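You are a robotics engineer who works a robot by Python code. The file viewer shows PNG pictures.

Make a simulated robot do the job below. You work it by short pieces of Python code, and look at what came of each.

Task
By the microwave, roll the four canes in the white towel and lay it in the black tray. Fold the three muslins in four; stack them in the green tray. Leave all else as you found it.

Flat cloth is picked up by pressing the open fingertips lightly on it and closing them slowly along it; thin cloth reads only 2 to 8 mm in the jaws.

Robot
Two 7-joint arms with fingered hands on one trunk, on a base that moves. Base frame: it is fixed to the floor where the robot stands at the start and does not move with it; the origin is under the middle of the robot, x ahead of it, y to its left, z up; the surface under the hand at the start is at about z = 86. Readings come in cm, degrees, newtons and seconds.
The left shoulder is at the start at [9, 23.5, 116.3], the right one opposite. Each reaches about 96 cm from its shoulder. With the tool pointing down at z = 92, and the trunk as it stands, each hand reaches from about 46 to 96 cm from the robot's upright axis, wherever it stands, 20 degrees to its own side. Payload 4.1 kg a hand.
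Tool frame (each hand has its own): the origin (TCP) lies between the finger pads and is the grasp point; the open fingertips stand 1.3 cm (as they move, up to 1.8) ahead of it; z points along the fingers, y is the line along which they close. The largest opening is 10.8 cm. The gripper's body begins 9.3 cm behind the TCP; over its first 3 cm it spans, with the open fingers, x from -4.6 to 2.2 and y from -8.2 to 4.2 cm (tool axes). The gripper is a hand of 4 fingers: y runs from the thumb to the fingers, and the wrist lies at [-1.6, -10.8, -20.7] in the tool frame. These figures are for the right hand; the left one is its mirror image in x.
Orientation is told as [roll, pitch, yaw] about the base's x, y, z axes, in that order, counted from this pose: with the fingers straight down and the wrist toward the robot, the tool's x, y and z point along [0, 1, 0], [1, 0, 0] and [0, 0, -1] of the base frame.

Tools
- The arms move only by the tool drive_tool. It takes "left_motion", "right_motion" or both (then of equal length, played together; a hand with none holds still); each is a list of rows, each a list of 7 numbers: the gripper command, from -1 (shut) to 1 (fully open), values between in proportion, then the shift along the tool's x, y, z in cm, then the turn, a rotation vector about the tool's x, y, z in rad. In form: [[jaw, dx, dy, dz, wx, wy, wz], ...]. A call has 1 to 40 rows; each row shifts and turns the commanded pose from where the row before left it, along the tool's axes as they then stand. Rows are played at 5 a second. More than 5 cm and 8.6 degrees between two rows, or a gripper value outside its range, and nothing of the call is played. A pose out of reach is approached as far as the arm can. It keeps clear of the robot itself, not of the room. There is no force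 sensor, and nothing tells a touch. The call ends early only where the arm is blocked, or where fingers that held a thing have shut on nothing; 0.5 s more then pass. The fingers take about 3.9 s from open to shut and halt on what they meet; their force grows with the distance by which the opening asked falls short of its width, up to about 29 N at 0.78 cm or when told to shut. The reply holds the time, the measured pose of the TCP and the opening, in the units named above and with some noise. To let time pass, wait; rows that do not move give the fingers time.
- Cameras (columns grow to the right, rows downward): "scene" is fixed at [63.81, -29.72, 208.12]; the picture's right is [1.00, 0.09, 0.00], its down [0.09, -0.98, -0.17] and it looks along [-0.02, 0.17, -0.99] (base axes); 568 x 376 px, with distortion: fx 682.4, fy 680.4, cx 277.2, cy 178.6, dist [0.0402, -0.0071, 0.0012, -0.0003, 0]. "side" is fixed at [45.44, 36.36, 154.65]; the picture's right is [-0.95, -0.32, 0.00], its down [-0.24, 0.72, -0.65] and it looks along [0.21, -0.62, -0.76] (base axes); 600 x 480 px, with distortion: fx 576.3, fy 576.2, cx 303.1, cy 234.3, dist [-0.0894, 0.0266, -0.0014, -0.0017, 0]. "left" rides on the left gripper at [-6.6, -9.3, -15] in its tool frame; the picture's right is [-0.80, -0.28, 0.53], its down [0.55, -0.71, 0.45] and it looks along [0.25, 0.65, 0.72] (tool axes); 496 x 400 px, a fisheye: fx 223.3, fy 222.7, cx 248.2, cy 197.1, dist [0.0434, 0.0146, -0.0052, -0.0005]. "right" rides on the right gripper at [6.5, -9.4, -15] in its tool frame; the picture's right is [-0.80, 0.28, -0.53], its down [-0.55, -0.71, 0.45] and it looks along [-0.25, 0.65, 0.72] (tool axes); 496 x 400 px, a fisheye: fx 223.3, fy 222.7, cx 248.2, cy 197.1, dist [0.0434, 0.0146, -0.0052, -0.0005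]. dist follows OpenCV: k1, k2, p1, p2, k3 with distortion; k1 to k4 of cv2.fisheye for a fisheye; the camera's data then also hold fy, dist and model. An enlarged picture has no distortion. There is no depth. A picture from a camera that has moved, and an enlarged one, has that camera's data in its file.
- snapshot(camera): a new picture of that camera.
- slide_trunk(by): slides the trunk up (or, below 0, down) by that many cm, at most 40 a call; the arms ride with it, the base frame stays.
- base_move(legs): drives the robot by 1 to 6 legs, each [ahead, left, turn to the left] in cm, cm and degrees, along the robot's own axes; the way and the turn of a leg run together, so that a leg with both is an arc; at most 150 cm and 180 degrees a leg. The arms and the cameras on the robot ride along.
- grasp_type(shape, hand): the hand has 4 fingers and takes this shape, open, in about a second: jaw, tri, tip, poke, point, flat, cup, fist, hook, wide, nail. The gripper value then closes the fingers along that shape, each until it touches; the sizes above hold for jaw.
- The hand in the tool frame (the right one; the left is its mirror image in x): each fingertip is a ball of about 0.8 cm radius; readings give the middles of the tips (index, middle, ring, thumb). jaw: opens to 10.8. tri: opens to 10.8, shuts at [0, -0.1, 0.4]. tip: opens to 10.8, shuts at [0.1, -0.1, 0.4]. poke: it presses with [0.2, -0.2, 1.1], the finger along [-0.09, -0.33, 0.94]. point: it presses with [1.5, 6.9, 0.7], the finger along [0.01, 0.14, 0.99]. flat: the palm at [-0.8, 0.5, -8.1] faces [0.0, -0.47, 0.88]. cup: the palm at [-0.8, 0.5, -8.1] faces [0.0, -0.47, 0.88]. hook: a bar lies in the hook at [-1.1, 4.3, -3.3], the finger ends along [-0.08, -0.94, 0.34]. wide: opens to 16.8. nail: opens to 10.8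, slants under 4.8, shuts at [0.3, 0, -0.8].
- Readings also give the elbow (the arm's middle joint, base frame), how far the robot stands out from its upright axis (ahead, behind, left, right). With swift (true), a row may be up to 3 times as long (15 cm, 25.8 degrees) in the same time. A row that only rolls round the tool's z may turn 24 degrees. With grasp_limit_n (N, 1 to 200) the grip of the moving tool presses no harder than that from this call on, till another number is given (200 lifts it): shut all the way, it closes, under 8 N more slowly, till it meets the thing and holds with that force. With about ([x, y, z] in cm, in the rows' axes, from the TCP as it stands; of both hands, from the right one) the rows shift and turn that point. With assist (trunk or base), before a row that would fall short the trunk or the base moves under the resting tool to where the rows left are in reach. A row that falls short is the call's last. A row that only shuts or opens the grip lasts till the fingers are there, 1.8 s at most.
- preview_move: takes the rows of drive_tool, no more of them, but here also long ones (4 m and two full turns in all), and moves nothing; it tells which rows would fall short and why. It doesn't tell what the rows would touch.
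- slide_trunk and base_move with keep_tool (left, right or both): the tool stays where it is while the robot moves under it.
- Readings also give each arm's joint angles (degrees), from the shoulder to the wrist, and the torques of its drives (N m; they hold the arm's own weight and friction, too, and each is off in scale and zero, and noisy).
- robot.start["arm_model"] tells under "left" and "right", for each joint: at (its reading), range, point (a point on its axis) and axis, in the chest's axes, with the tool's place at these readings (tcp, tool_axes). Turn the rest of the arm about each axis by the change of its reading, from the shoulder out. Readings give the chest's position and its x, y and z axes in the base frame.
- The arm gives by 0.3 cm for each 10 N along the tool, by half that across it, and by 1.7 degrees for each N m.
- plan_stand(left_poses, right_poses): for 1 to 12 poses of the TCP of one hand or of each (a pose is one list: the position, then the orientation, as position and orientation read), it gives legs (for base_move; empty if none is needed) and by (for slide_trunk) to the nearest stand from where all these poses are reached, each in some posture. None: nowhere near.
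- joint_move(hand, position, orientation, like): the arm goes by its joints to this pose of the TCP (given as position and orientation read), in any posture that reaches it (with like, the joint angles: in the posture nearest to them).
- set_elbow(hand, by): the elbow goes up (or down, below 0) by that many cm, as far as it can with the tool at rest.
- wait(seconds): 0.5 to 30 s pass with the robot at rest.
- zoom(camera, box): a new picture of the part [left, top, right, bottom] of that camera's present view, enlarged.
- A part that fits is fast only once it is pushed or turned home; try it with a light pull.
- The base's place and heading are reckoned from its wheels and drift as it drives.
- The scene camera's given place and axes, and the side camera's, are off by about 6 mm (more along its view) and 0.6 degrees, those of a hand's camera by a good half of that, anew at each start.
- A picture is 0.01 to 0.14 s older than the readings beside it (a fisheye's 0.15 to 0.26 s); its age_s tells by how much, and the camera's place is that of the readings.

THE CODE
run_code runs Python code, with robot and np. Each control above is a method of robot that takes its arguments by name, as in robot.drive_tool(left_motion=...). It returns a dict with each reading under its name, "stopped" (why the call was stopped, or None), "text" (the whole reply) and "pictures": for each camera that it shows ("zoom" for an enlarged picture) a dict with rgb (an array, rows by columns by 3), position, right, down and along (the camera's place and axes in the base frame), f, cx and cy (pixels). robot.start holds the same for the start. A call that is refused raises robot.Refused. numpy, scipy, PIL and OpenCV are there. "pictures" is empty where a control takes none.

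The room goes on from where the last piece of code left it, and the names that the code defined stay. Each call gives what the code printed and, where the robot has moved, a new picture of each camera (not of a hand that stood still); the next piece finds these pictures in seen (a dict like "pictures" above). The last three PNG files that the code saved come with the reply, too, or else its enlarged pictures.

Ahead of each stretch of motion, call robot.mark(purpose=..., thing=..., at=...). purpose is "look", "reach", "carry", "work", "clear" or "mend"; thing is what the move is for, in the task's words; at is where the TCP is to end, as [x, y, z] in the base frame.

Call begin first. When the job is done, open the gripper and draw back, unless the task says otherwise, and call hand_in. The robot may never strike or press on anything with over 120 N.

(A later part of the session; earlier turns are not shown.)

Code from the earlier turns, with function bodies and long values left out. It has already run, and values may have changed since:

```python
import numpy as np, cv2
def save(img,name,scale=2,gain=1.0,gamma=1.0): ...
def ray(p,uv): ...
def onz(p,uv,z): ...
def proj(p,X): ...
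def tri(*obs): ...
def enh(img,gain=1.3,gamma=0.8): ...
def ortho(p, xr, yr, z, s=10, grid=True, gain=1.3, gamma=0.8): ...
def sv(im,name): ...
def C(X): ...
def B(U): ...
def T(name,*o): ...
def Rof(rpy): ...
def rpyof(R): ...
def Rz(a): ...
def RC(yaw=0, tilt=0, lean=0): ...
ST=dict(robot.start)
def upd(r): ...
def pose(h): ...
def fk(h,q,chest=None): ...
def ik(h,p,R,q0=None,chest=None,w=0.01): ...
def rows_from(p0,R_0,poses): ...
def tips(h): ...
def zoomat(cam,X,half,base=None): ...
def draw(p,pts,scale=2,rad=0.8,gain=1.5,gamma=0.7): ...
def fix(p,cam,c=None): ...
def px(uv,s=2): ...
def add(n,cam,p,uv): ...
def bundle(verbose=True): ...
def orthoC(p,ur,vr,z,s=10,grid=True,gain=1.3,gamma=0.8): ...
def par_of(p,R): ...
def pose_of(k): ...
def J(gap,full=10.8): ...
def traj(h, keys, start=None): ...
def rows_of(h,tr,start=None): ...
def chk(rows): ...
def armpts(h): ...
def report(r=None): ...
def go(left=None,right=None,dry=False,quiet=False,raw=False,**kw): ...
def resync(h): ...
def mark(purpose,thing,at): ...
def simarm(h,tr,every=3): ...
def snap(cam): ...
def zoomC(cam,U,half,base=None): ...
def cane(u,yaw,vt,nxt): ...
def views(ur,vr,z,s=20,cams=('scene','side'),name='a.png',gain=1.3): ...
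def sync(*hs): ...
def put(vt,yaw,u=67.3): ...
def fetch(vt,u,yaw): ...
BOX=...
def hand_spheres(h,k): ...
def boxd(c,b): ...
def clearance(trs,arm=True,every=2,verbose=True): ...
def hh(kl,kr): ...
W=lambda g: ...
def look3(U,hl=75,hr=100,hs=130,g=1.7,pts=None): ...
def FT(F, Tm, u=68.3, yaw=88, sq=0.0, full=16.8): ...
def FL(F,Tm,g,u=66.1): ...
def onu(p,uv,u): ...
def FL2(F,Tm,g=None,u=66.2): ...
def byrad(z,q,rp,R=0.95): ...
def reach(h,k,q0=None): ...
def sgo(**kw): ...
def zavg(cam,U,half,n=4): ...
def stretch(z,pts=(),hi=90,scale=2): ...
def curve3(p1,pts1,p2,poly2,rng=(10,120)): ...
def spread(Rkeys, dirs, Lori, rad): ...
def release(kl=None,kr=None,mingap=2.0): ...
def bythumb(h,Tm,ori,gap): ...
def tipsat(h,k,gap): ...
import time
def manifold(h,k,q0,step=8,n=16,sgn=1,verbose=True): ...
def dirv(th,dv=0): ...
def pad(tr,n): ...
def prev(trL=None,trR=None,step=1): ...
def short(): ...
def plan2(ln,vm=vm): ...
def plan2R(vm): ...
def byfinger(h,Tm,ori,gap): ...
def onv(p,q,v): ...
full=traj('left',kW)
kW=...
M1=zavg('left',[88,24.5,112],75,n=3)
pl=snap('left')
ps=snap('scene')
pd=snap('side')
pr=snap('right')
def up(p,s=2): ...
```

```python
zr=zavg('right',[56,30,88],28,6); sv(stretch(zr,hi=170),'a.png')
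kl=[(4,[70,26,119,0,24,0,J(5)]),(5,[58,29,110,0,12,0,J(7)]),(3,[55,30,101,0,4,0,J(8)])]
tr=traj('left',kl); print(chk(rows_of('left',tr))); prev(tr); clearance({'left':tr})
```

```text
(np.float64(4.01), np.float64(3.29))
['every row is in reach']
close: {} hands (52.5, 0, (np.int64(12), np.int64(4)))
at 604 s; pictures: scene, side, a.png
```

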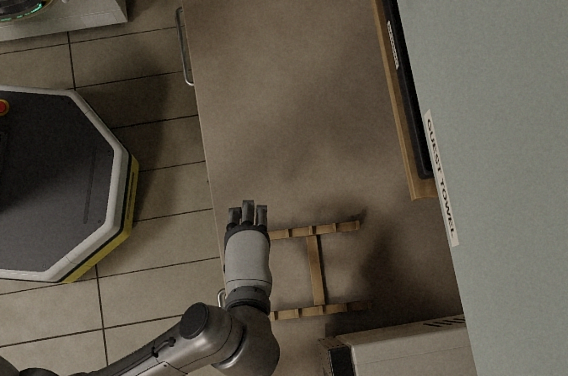

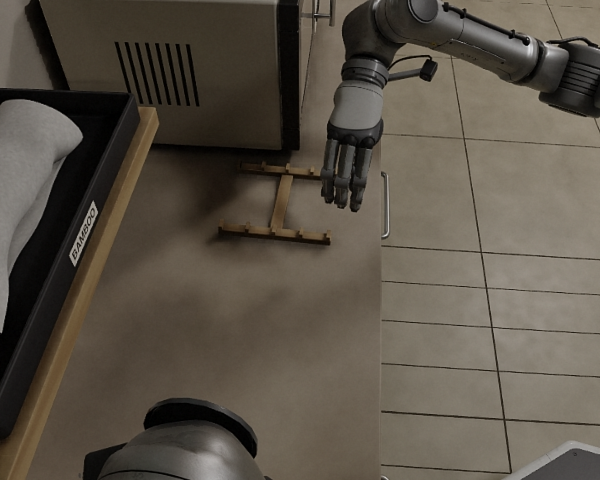

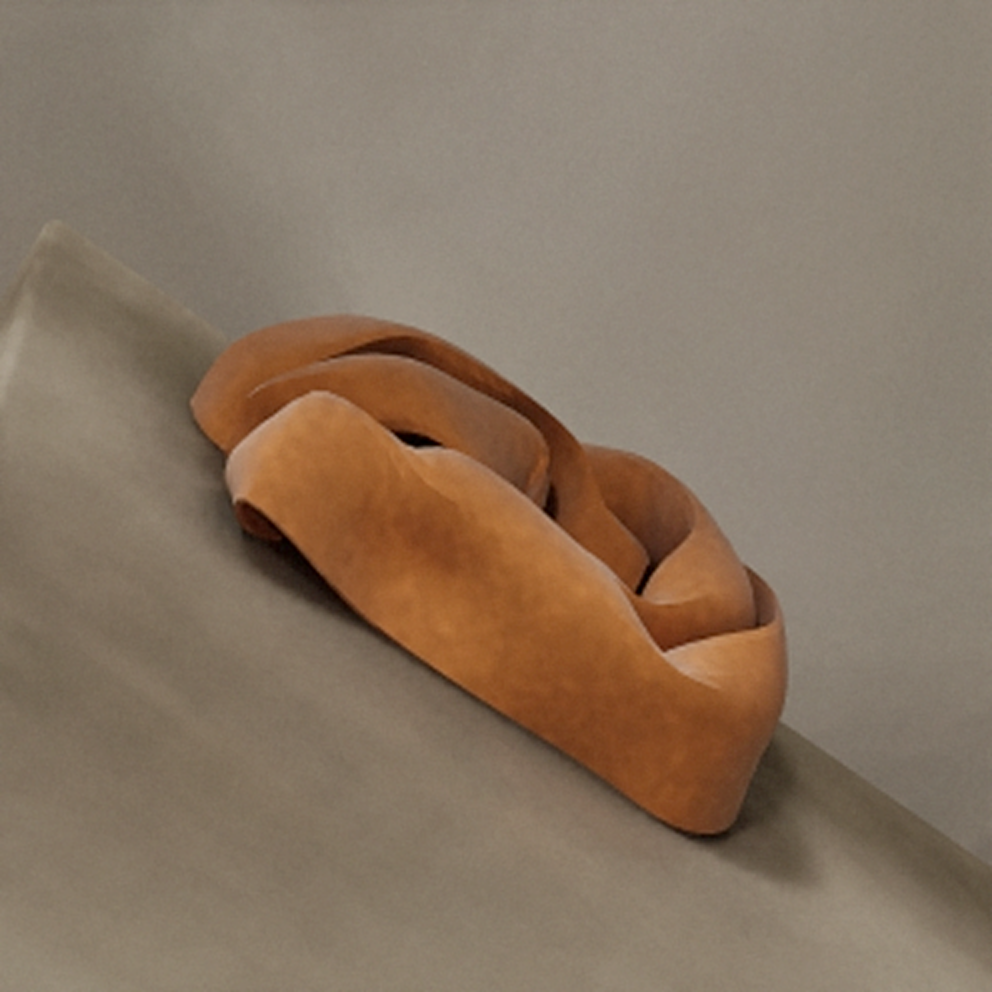

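```python
kl=[(4,[70,25.5,119,-4,24,0,J(5)]),(5,[59,27,110,-20,13,0,J(7)]),(3,[55.5,28.5,101,-30,6,0,J(8)])]
tr=traj('left',kl); print(chk(rows_of('left',tr))); ok=prev(tr); clearance({'left':tr}); simarm('left',tr)
for y in (-45,-60,-75,-90):
    reach('left',[56,29,88,y,5,0])
```

```text
(np.float64(4.11), np.float64(4.99))
['every row is in reach']
close: {} hands (52.5, 0, (np.int64(12), np.int64(4)))
0 [ 78.  25. 121.  -0.  31.   0.] e 0.0 wrist [ 58.  27. 133.] elbow [ 41.  27. 104.] [ 59.  32.   9.  91.  10. -87.  13.]
3 [ 70.  26. 119.  -4.  24.   0.] e 0.0 wrist [ 52.  28. 134.] elbow [ 40.  28. 102.] [  56.   32.   13.  105.   16. -104.   11.]
6 [ 63.  26. 114. -13.  18.   0.] e 0.0 wrist [ 47.  32. 131.] elbow [37. 34. 99.] [  46.   38.   15.  118.   34. -112.   15.]
9 [ 57.  28. 107. -24.  10.   0.] e 0.0 wrist [ 45.  35. 125.] elbow [31. 39. 94.] [  34.   40.   19.  125.   50. -112.   12.]
11 [ 56.  28. 101. -30.   6.   0.] e 0.0 wrist [ 45.  36. 120.] elbow [28. 40. 91.] [  27.   39.   21.  125.   54. -111.    6.]
left [56, 29, 88, -45, 5, 0] e 0.0 wrist [ 48.  39. 108.] elbow [23. 36. 85.] [  19.   29.   24.  116.   53. -104.  -21.]
left [56, 29, 88, -60, 5, 0] e 0.0 wrist [ 51.  41. 108.] elbow [25. 36. 86.] [  22.   30.   26.  110.   62. -110.  -34.]
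left [56, 29, 88, -75, 5, 0] e 0.0 wrist [ 54.  42. 108.] elbow [26. 38. 89.] [  24.   35.   23.  103.   72. -112.  -44.]
left [56, 29, 88, -90, 5, 0] e 0.0 wrist [ 58.  42. 108.] elbow [27. 41. 92.] [  26.   42.   17.   96.   84. -112.  -54.]
at 604 s; pictures: scene, side
```

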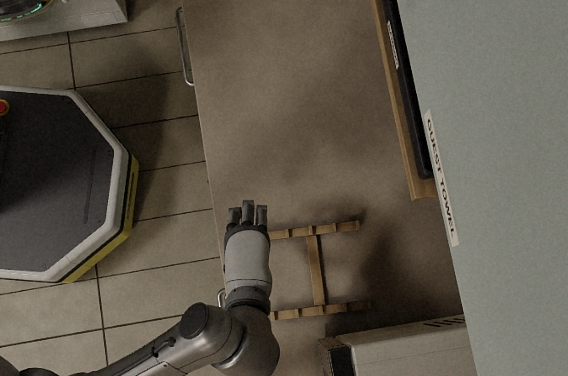

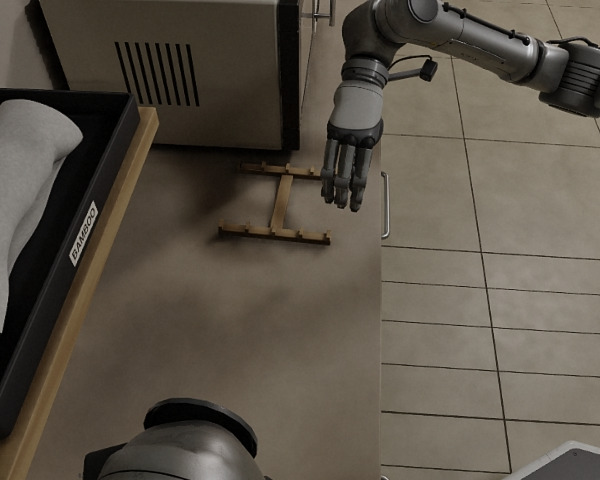

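```python
kl=[(4,[70,25,119,-4,26,0,J(5)]),(5,[59.5,26,109,-18,18,0,J(6.5)]),(3,[56,27,100,-28,12,0,J(7.5)])]
tr=traj('left',kl); print(chk(rows_of('left',tr)))
if prev(tr):
    mark('reach','orange muslin',[56,27,100])
    sgo(left=kl); short()
    zl=zavg('left',[56,30,88],75,4); sv(stretch(zl,hi=170),'a.png')
```

```text
(np.float64(4.05), np.float64(4.83))
['every row is in reach']
t 607.3 wall 3.8 stopped None
left [ 55.8  27.   99.9 -27.8  11.8  -0. ] err [-0.18  0.04 -0.1   0.2  -0.2  -0.  ] gap 7.34 elbow [23. 45. 92.] q [18.5, 45.7, 15.9, 129.4, 54.2, -94.9, 13.5]
right [ 51.  -32.   97.1  79.8  21.6  -0.2] err [-0.    0.02  0.08 -0.2  -0.4  -0.2 ] gap 4.3 elbow [ 16. -54. 104.] q [52.4, 46.9, -24.6, 87.4, 113.1, -81.2, -52.1]
[]
at 607 s; pictures: scene, left, side, a.png
```

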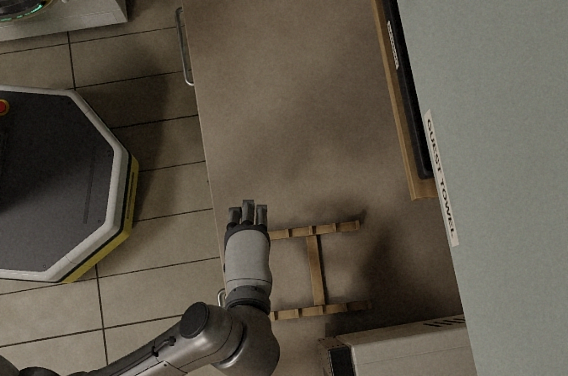

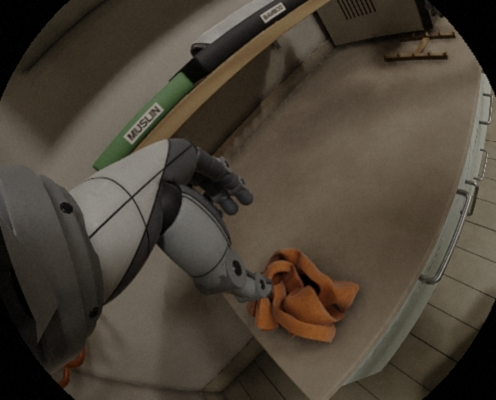

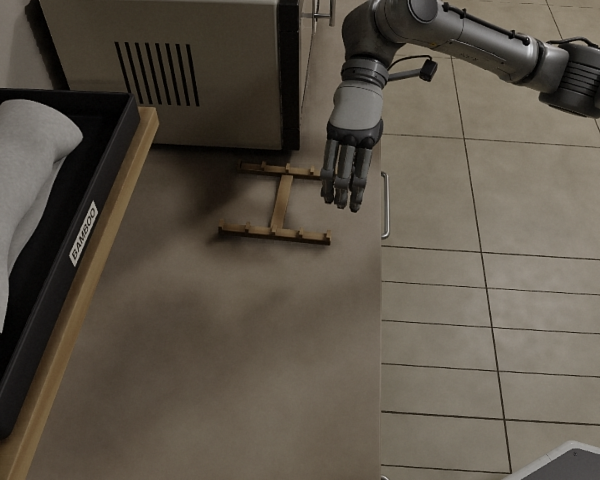

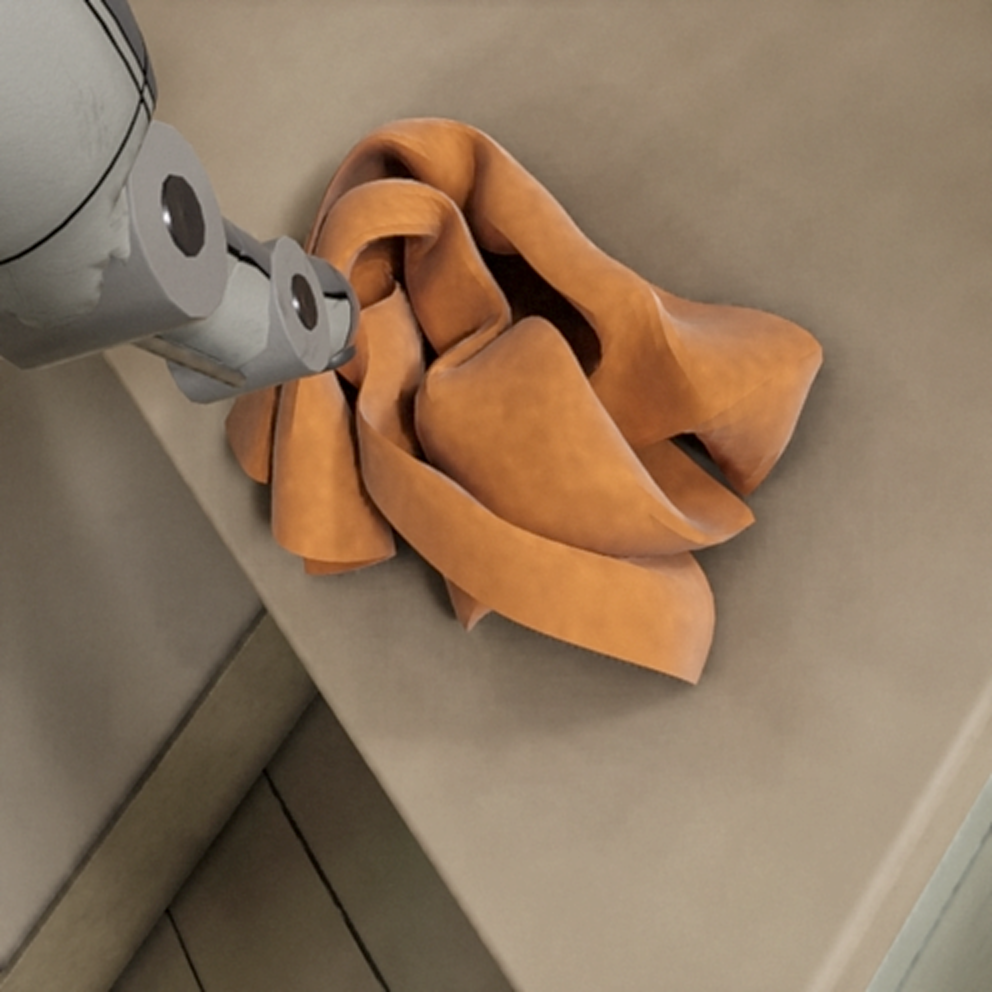

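```python
for q in [(697,683),(712,600),(755,520),(470,630),(820,355),(745,497),(430,120),(230,430),(540,320)]:
    print(q,[C(onz(zl,px(q)[None],z))[0].round(1) if False else C(onz(zl,px(q)[None],z)).round(1) for z in (86,88)])
z2=zavg('left',[51,30,87.5],35,6); sv(stretch(z2,hi=170),'a.png')
pr=snap('right'); sv(enh(up(pr),1.5,0.7),'b.png')
```

```text
(697, 683) [array([[49. , 30.8, 86. ]]), array([[48.4, 30.5, 88. ]])]
(712, 600) [array([[49.5, 29.3, 86. ]]), array([[48.9, 29.2, 88. ]])]
(755, 520) [array([[49.6, 27.5, 86. ]]), array([[49. , 27.5, 88. ]])]
(470, 630) [array([[53.1, 33.6, 86. ]]), array([[52.2, 33.1, 88. ]])]
(820, 355) [array([[50.3, 23.8, 86. ]]), array([[49.6, 24.1, 88. ]])]
(745, 497) [array([[50. , 27.3, 86. ]]), array([[49.4, 27.3, 88. ]])]
(430, 120) [array([[62.6, 24.4, 86. ]]), array([[61. , 24.7, 88. ]])]
(230, 430) [array([[61.6, 35.3, 86. ]]), array([[60.1, 34.7, 88. ]])]
(540, 320) [array([[56. , 27.1, 86. ]]), array([[54.9, 27.1, 88. ]])]
at 607 s; pictures: a.png, b.png
```

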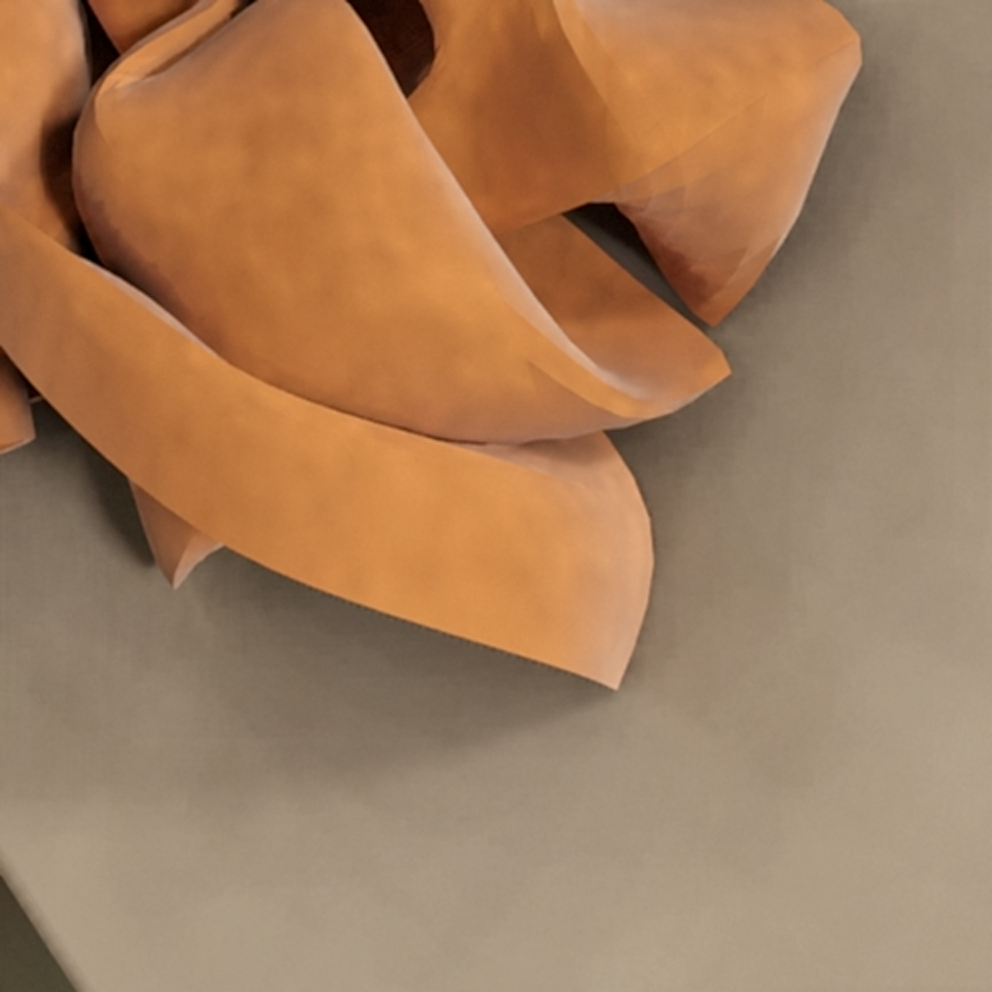

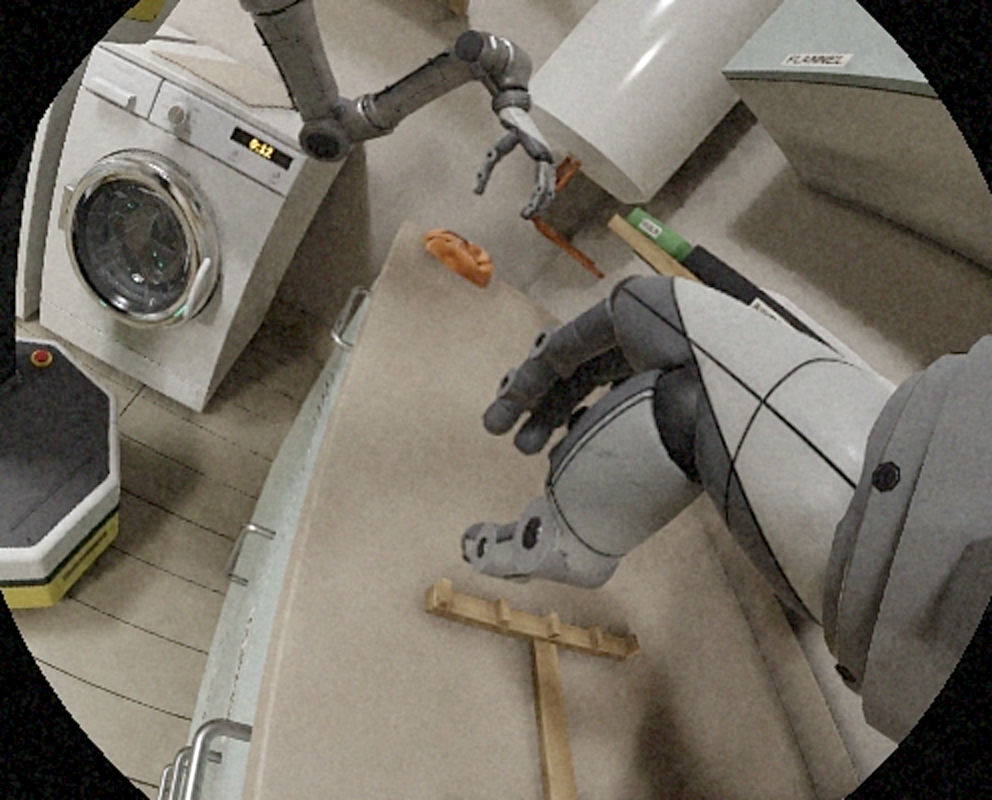

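```python
print(curve3(zl,[(540,320),(600,400),(660,500),(430,375)],zr,[(250,392),(300,365),(380,355),(460,380),(540,430),(550,470),(540,510)],rng=(15,45)))
print(curve3(zl,[(365,400),(420,460),(520,530),(620,555),(712,600)],zr,[(195,400),(230,345),(330,315),(420,330),(520,390),(585,450)],rng=(15,45)))
print(curve3(zl,[(650,290),(560,200),(480,130),(820,355)],zr,[(228,465),(320,392),(410,448),(470,455),(600,560),(660,650),(780,620)],rng=(15,45)))
for k in ([54,28,88,-30,5,0],[54,28,88,-50,5,0],[54,28,88,-50,0,0],[54,28,88,-10,5,0],[54,28,88,-50,0,-10],[54,28,88,-50,0,10]):
    tr=traj('left',[(7,k+[0])]); print(k); simarm('left',tr,every=3)
```

```text
(540, 320) [53.4 27.1 90.7] px err 0.5
(600, 400) [51.7 27.6 90.2] px err 0.5
(660, 500) [50.3 28.4 88.8] px err 0.5
(430, 375) [55.  29.7 90.2] px err 0.1
[[53.41 27.14 90.7 ]
 [51.69 27.62 90.19]
 [50.29 28.39 88.83]
 [55.03 29.67 90.2 ]]
(365, 400) [56.  31.1 90.1] px err 0.5
(420, 460) [54.  31.1 90.2] px err 0.7
(520, 530) [51.6 30.6 90. ] px err 0.5
(620, 555) [50.1 29.6 89.4] px err 0.7
(712, 600) [48.9 29.2 87.9] px err 0.1
[[56.02 31.13 90.13]
 [54.04 31.11 90.24]
 [51.64 30.63 89.98]
 [50.12 29.65 89.4 ]
 [48.94 29.19 87.9 ]]
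(650, 290) [52.4 25.1 89.5] px err 0.2
(560, 200) [55.  24.7 90. ] px err 0.6
(480, 130) [58.5 24.2 89.3] px err 0.8
(820, 355) [49.7 24.  87.8] px err 0.5
[[52.44 25.13 89.52]
 [55.04 24.68 90.05]
 [58.53 24.25 89.27]
 [49.69 24.05 87.84]]
[54, 28, 88, -30, 5, 0]
0 [ 56.  27.  99. -28.  12.   0.] e 0.0 wrist [ 44.  35. 117.] elbow [23. 45. 91.] [ 18.  45.  15. 128.  54. -94.  13.]
3 [ 55.  28.  93. -29.   8.   0.] e 0.0 wrist [ 44.  36. 112.] elbow [20. 44. 89.] [ 12.  43.  13. 127.  51. -91.   9.]
6 [ 54.  28.  88. -30.   5.   0.] e 0.0 wrist [ 44.  36. 108.] elbow [18. 44. 87.] [  9.  41.  10. 125.  49. -88.   5.]
[54, 28, 88, -50, 5, 0]
0 [ 56.  27.  99. -29.  12.   0.] e 0.0 wrist [ 44.  36. 117.] elbow [23. 45. 91.] [ 18.  45.  15. 128.  55. -94.  12.]
3 [ 55.  28.  93. -41.   8.   0.] e 0.0 wrist [ 46.  38. 112.] elbow [20. 45. 90.] [ 13.  44.  15. 123.  62. -91.  -3.]
6 [ 54.  28.  88. -50.   5.   0.] e 0.0 wrist [ 47.  39. 108.] elbow [19. 45. 89.] [ 11.  44.  14. 119.  66. -89. -14.]
[54, 28, 88, -50, 0, 0]
0 [ 56.  27.  99. -29.  11.   0.] e 0.0 wrist [ 44.  36. 118.] elbow [23. 45. 92.] [ 19.  46.  15. 128.  55. -94.  12.]
3 [ 55.  28.  93. -41.   5.   0.] e 0.0 wrist [ 46.  37. 112.] elbow [21. 45. 91.] [ 15.  45.  14. 123.  62. -93.  -2.]
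6 [ 54.  28.  88. -50.   0.   0.] e 0.0 wrist [ 48.  37. 109.] elbow [21. 46. 90.] [ 13.  46.  11. 118.  65. -93. -12.]
[54, 28, 88, -10, 5, 0]
0 [ 56.  27.  99. -27.  12.   0.] e 0.0 wrist [ 43.  35. 117.] elbow [23. 44. 91.] [ 18.  45.  15. 129.  53. -94.  14.]
3 [ 55.  28.  93. -17.   8.   0.] e 0.0 wrist [ 42.  33. 112.] elbow [20. 43. 88.] [ 13.  41.   9. 130.  39. -94.  20.]
6 [ 54.  28.  88. -10.   5.   0.] e 0.0 wrist [ 42.  32. 108.] elbow [18. 42. 86.] [ 10.  37.   5. 129.  30. -93.  24.]
[54, 28, 88, -50, 0, -10]
0 [ 56.  27.  99. -29.  11.  -1.] e 0.0 wrist [ 44.  36. 117.] elbow [23. 45. 91.] [ 19.  45.  16. 128.  55. -94.  12.]
3 [ 55.  28.  93. -41.   5.  -6.] e 0.0 wrist [ 48.  39. 112.] elbow [22. 45. 90.] [ 16.  45.  16. 119.  67. -95.  -2.]
6 [ 54.  28.  88. -50.   0. -10.] e 0.0 wrist [ 51.  40. 108.] elbow [22. 45. 90.] [ 16.  44.  14. 112.  73. -97. -11.]
[54, 28, 88, -50, 0, 10]
0 [ 56.  27.  99. -29.  11.   1.] e 0.0 wrist [ 44.  35. 118.] elbow [23. 45. 92.] [ 19.  46.  15. 128.  54. -94.  12.]
3 [ 55.  28.  93. -41.   5.   6.] e 0.0 wrist [ 45.  35. 113.] elbow [21. 46. 91.] [ 14.  46.  11. 126.  56. -91.  -2.]
6 [ 54.  28.  88. -50.   0.  10.] e 0.0 wrist [ 46.  35. 109.] elbow [19. 46. 90.] [ 11.  47.   7. 124.  56. -88. -12.]
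at 607 s; pictures: none, as the robot has not moved
```

```python
f=C(onz(pr,px((203,411))[None],0)); print('floor corner',f)
print(C(onz(ps,px((256,45))[None],0)))
for v in (47,49,51,53): print(v,onv(pr,(312,150),v),onv(pr,(92,45),v))
for z in (83,85,87): print(z,C(onz(pr,px((312,150))[None],z)),C(onz(pr,px((360,135))[None],z)))
```

```text
floor corner [[20.81 54.71 -0.  ]]
[[20.45 49.69  0.  ]]
47 [21.6 47.  85.3] [-36.4  47.   83.1]
49 [21.2 49.  84.9] [-38.1  49.   82.6]
51 [20.8 51.  84.4] [-39.8  51.   82. ]
53 [20.3 53.  83.9] [-41.5  53.   81.5]
83 [[18.97 58.85 83.  ]] [[ 18.64 113.26  83.  ]]
85 [[20.84 50.42 85.  ]] [[ 20.54 100.39  85.  ]]
87 [[22.71 41.98 87.  ]] [[22.43 87.52 87.  ]]
at 607 s; pictures: none, as the robot has not moved
```

```python
mark('reach','orange muslin',[52.9,28,88.3])
r=upd(robot.set_elbow(hand='left',by=8)); print(r['stopped']); report()
kl=[(4,[54,27.8,96.5,-52,6,0,J(5.2)]),(4,[52.9,28,93,-75,2,0,J(3.7)]),(3,[52.9,28,88.3,-75,2,0,J(3.7)])]
tr=traj('left',kl); print(chk(rows_of('left',tr))); prev(tr); simarm('left',tr,2)
print(tipsat('left',kl[-1][1],3.7).round(1))
zl2=zavg('left',[54,28,89],60,4)
sv(stretch(zl2,[B(x) for x in tipsat('left',[52.9,28,90.3,-75,2,0],3.7)],hi=170),'a.png')
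```

```text
None
left [ 55.8  27.1  99.9 -27.7  11.7  -0.1] err [-0.2   0.05 -0.1   0.3  -0.3  -0.1 ] gap 7.46 elbow [ 20.  53. 100.] q [11.9, 63.5, 7.6, 129.5, 60.0, -76.4, 23.9]
right [ 51.  -32.   97.1  79.8  21.6  -0.2] err [-0.04  0.03  0.09 -0.2  -0.4  -0.2 ] gap 4.3 elbow [ 16. -54. 104.] q [52.3, 46.9, -24.6, 87.4, 113.1, -81.2, -52.1]
(np.float64(2.01), np.float64(8.13))
['every row is in reach']
0 [ 56.  27. 100. -31.  11.   0.] e 0.0 wrist [ 44.  36. 118.] elbow [ 20.  53. 100.] [ 12.  64.   7. 128.  63. -76.  20.]
2 [ 55.  28.  98. -45.   8.   0.] e 0.0 wrist [ 46.  38. 117.] elbow [ 20.  53. 100.] [ 12.  64.   9. 123.  77. -76.   3.]
4 [ 54.  28.  96. -59.   5.   0.] e 0.0 wrist [ 49.  39. 115.] elbow [ 21.  53. 100.] [ 14.  64.   8. 118.  87. -80. -14.]
6 [ 53.  28.  94. -73.   2.   0.] e 0.0 wrist [ 51.  40. 114.] elbow [ 22.  52. 100.] [ 17.  64.   6. 113.  94. -86. -28.]
8 [ 53.  28.  91. -75.   2.   0.] e 0.0 wrist [ 51.  40. 112.] elbow [22. 52. 99.] [ 16.  62.   4. 112.  93. -85. -32.]
10 [ 53.  28.  88. -75.   2.   0.] e 0.0 wrist [ 51.  40. 109.] elbow [21. 51. 98.] [ 14.  60.   3. 111.  91. -84. -34.]
[[52.7 25.2 88. ]
 [54.5 25.7 88. ]
 [56.3 26.2 88.4]
 [52.4 30.6 87.9]]
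at 608 s; pictures: scene, side, a.png
```

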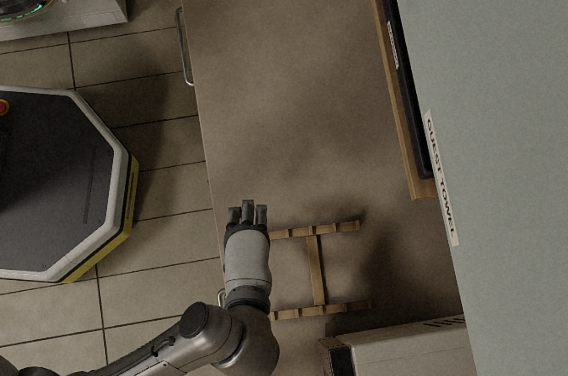

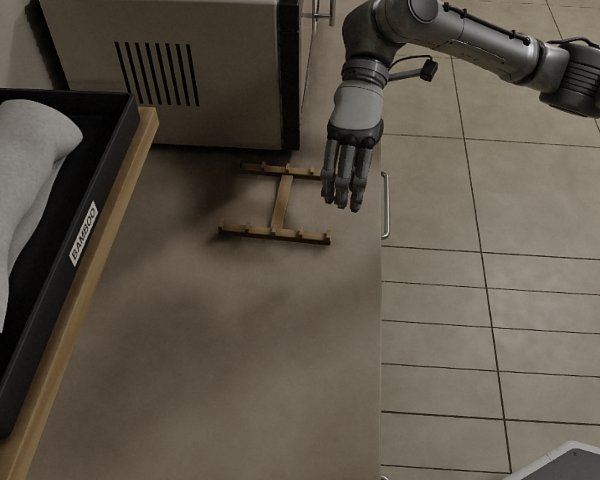

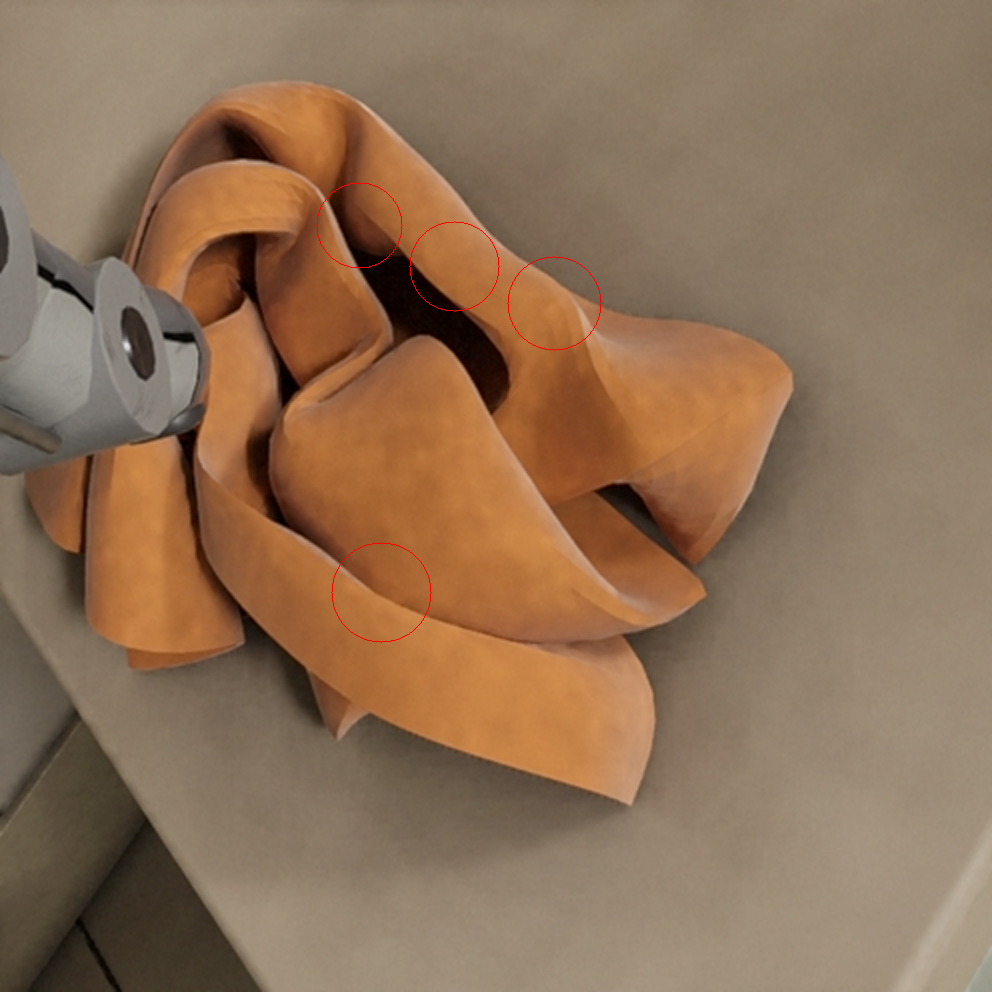

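```python
kl=[(4,[54,27.9,96.5,-52,6,0,J(5.0)]),(4,[52.8,28.3,93,-75,2,0,J(3.1)]),(3,[52.8,28.3,88.1,-75,2,0,J(3.1)]),(1,[52.8,28.3,88.1,-75,2,0,-1]),(2,[52.8,28.3,88.1,-75,2,0,-1])]
mark('reach','orange muslin',[52.8,28.3,88.1])
sgo(left=kl,grasp_limit_n=200); short()
zl=zavg('left',[53,28,89],80,3); sv(stretch(zl,hi=170),'a.png')
zr=zavg('right',[55,29,89],28,5); sv(stretch(zr,hi=170),'b.png')
```

```text
t 614.1 wall 30.8 stopped None
left [ 52.6  28.3  88.  -74.8   1.7  -0.2] err [-0.21  0.01 -0.05  0.2  -0.3  -0.2 ] gap 0.0 elbow [ 20.  52. 100.] q [12.5, 63.7, 1.7, 112.2, 92.9, -80.1, -34.2]
right [ 51.  -32.   97.1  79.8  21.5  -0.2] err [ 0.    0.04  0.08 -0.2  -0.5  -0.2 ] gap 4.3 elbow [ 16. -54. 104.] q [52.3, 46.9, -24.6, 87.4, 113.1, -81.2, -52.1]
[]
at 614 s; pictures: scene, left, side, a.png, b.png
```

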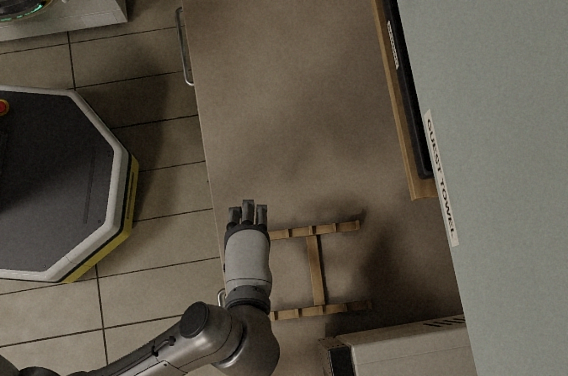

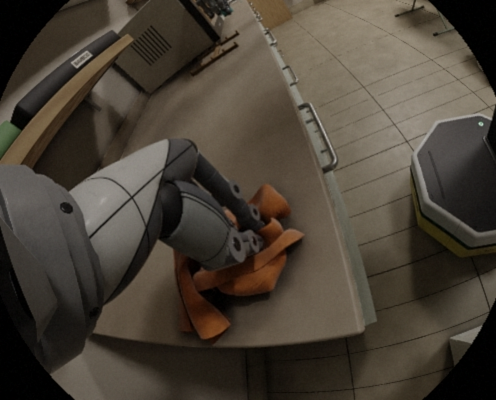

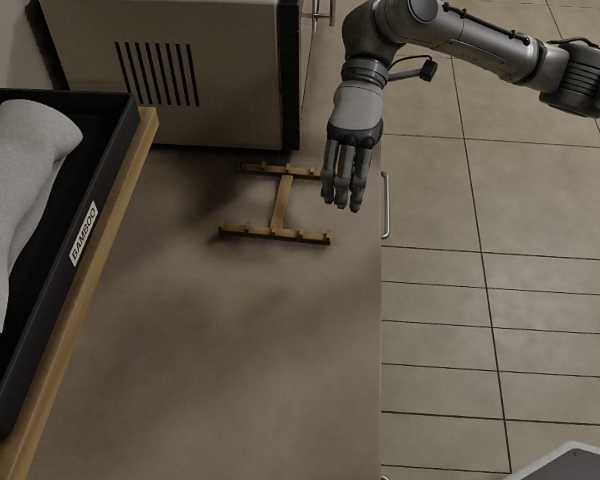

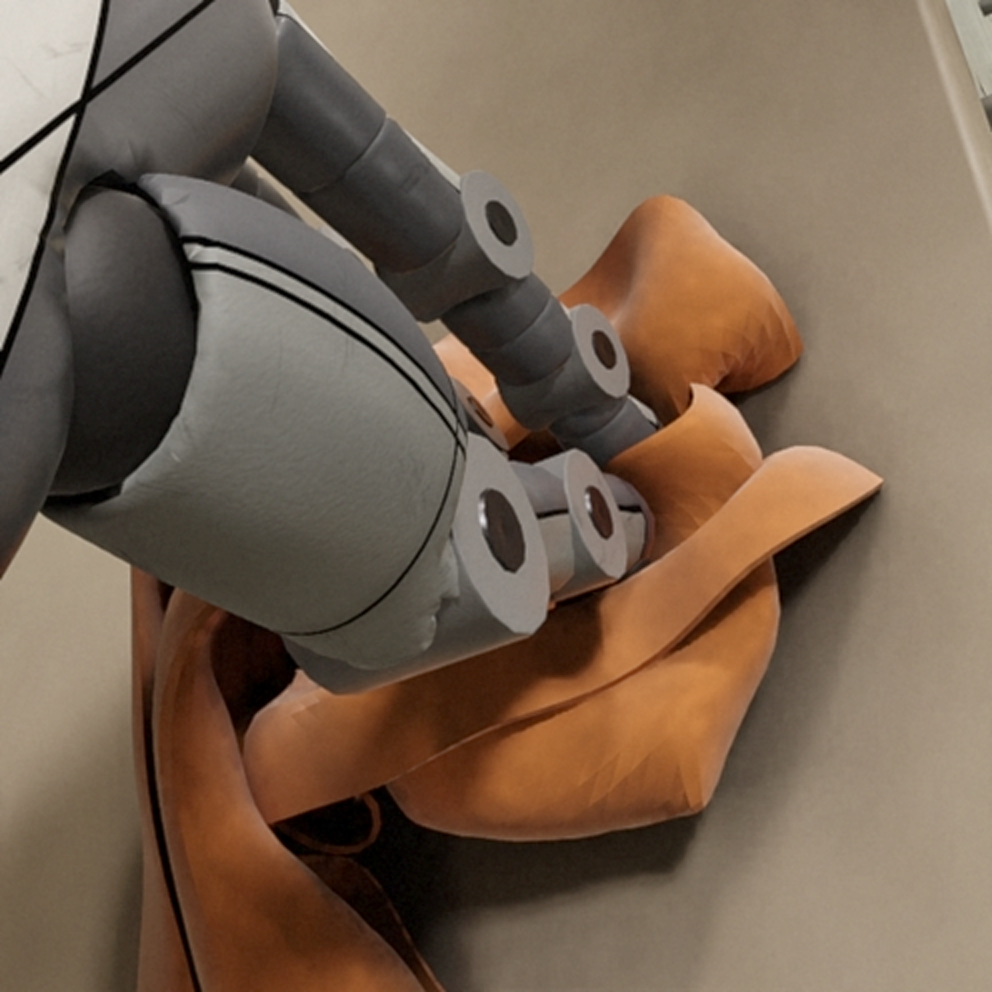

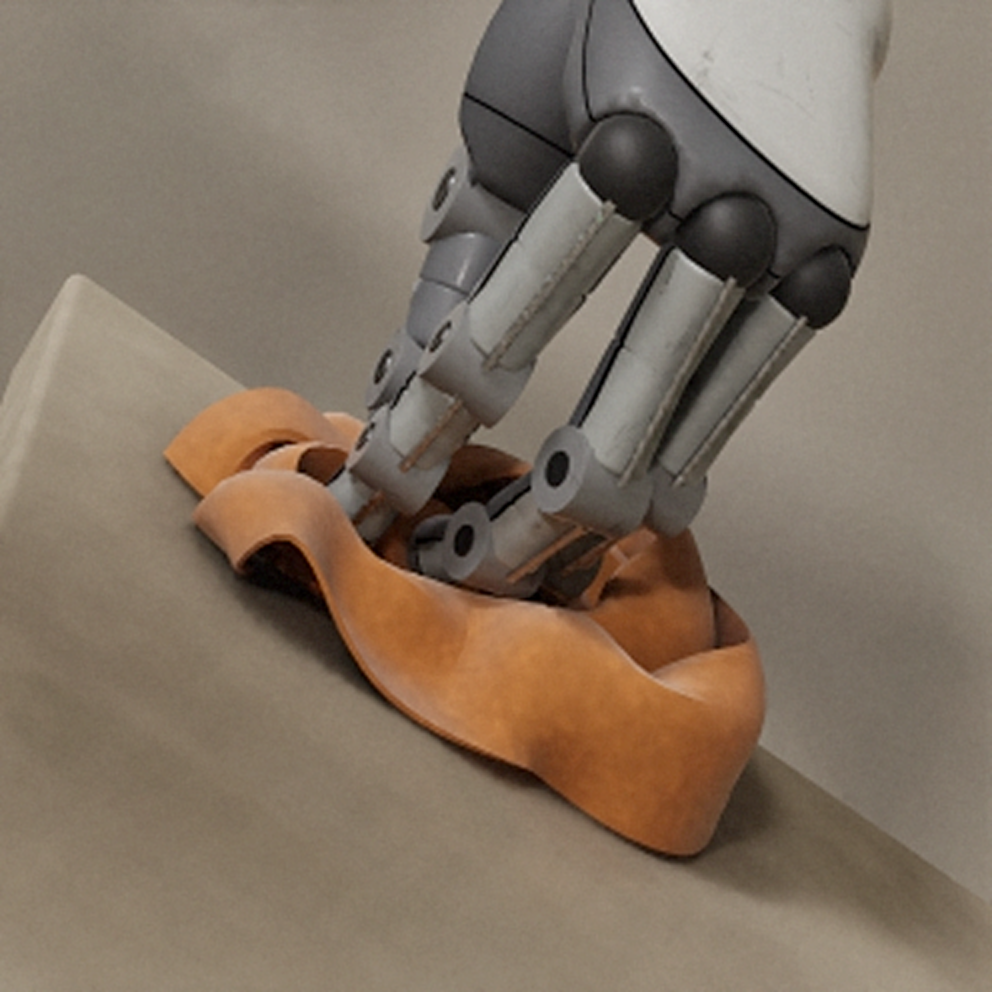

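```python
kl=[(3,[53.2,27.6,92.5,-72,3,0,-1]),(4,[54.5,24.5,102,-58,7,0,-1])]
mark('carry','orange muslin',[58.5,-1,120.4])
sgo(left=kl); short()
zr=zavg('right',[55,27,94],45,4); sv(stretch(zr,hi=170),'b.png')
```

```text
t 616.0 wall 13.8 stopped None
left [ 54.4  24.4 102.  -57.9   6.7   0. ] err [-0.14 -0.06 -0.04  0.1  -0.3   0.  ] gap 0.0 elbow [ 23.  53. 105.] q [21.1, 69.4, 5.7, 120.2, 90.5, -78.2, -5.4]
right [ 51.  -31.9  97.1  79.8  21.5  -0.2] err [ 0.    0.05  0.08 -0.2  -0.5  -0.2 ] gap 4.3 elbow [ 16. -54. 104.] q [52.3, 46.9, -24.6, 87.4, 113.1, -81.2, -52.1]
[]
at 617 s; pictures: scene, left, side, b.png
```

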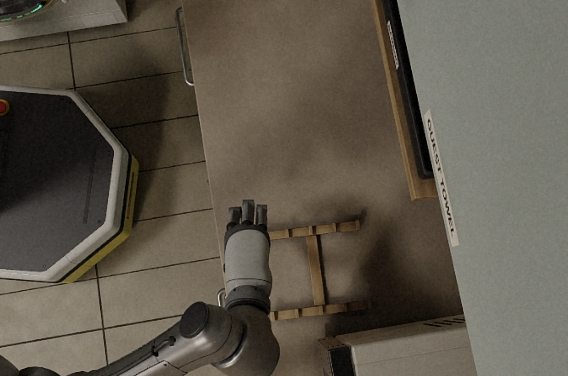

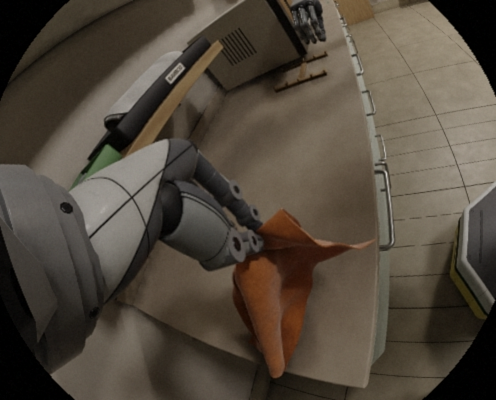

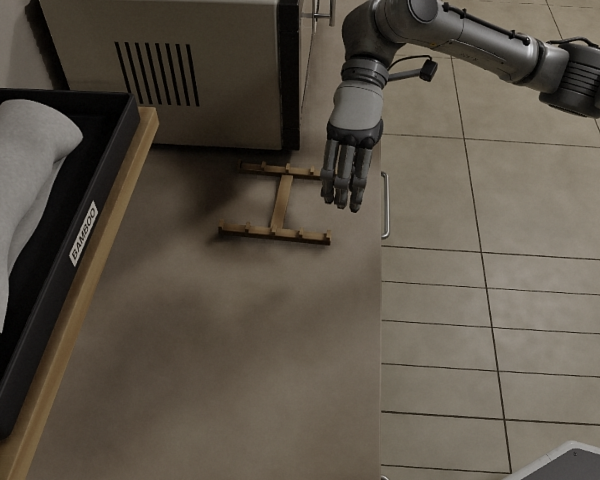

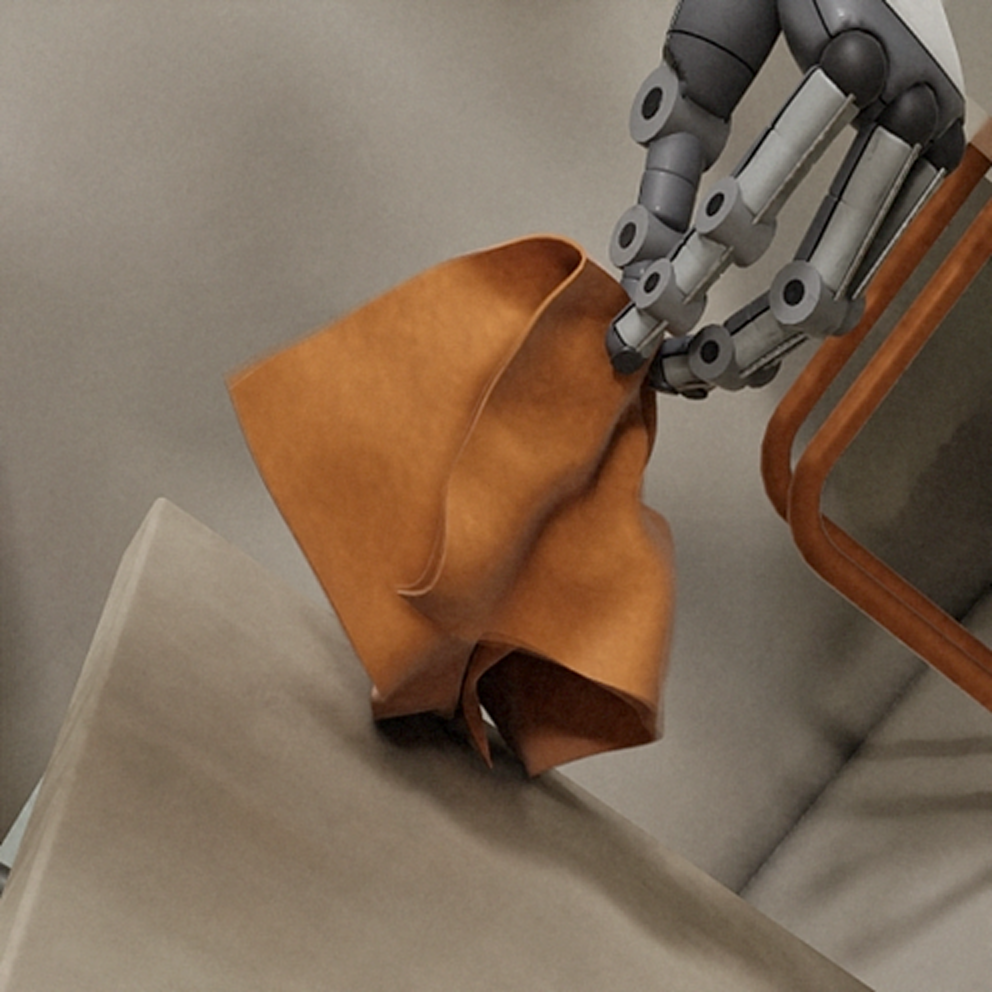

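```python
kl=[(4,[56,18,110,-40,12,0,-1]),(5,[58,7,114.5,-18,16,-3,-1]),(5,[58.5,-2,115.5,-4,18,-5,-1])]
tr=traj('left',kl); print(chk(rows_of('left',tr))); simarm('left',tr)
if prev(tr):
    mark('carry','orange muslin',[58.5,-2,115.5])
    sgo(left=kl); short()
    zr=zavg('right',[56,-3,106],80,3); sv(stretch(zr,hi=170),'a.png')
    zs=zavg('scene',[56,-3,108],75,3); sv(stretch(zs,hi=190),'b.png')
    zd=zavg('side',[56,-3,106],110,3); sv(stretch(zd,hi=170),'c.png')
```

```text
(np.float64(3.44), np.float64(6.14))
0 [ 55.  24. 103. -56.   8.   0.] e 0.0 wrist [ 48.  36. 122.] elbow [ 24.  53. 105.] [ 23.  69.   5. 120.  89. -78.  -2.]
3 [ 56.  18. 110. -40.  12.   0.] e 0.0 wrist [ 46.  29. 128.] elbow [ 29.  50. 106.] [ 36.  67.  -2. 127.  73. -82.  25.]
6 [ 57.  11. 113. -26.  15.  -2.] e 0.0 wrist [ 44.  20. 131.] elbow [ 35.  44. 107.] [ 49.  59. -14. 129.  57. -92.  46.]
9 [ 58.   5. 115. -14.  17.  -4.] e 0.0 wrist [ 43.  12. 131.] elbow [ 39.  36. 108.] [  59.   50.  -26.  127.   44. -102.   60.]
12 [ 58.  -1. 115.  -5.  18.  -5.] e 0.0 wrist [ 42.   3. 132.] elbow [ 42.  29. 109.] [  67.   42.  -35.  123.   34. -110.   71.]
13 [ 58.  -2. 116.  -4.  18.  -5.] e 0.0 wrist [ 42.   3. 132.] elbow [ 42.  29. 110.] [  68.   41.  -36.  122.   33. -111.   72.]
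['every row is in reach']
t 622.0 wall 20.0 stopped None
left [ 58.4  -2.2 115.4  -4.   18.1  -4.9] err [-0.08 -0.17 -0.13 -0.    0.1   0.1 ] gap 0.0 elbow [ 42.  32. 115.] q [73.5, 49.7, -45.6, 124.5, 40.8, -104.3, 81.6]
right [ 51.  -32.1  97.1  79.8  21.6  -0.2] err [-0.   -0.06  0.07 -0.2  -0.4  -0.2 ] gap 4.3 elbow [ 16. -54. 104.] q [52.3, 47.0, -24.5, 87.6, 113.1, -81.1, -52.0]
[]
at 625 s; pictures: scene, left, side, a.png, b.png, c.png
```

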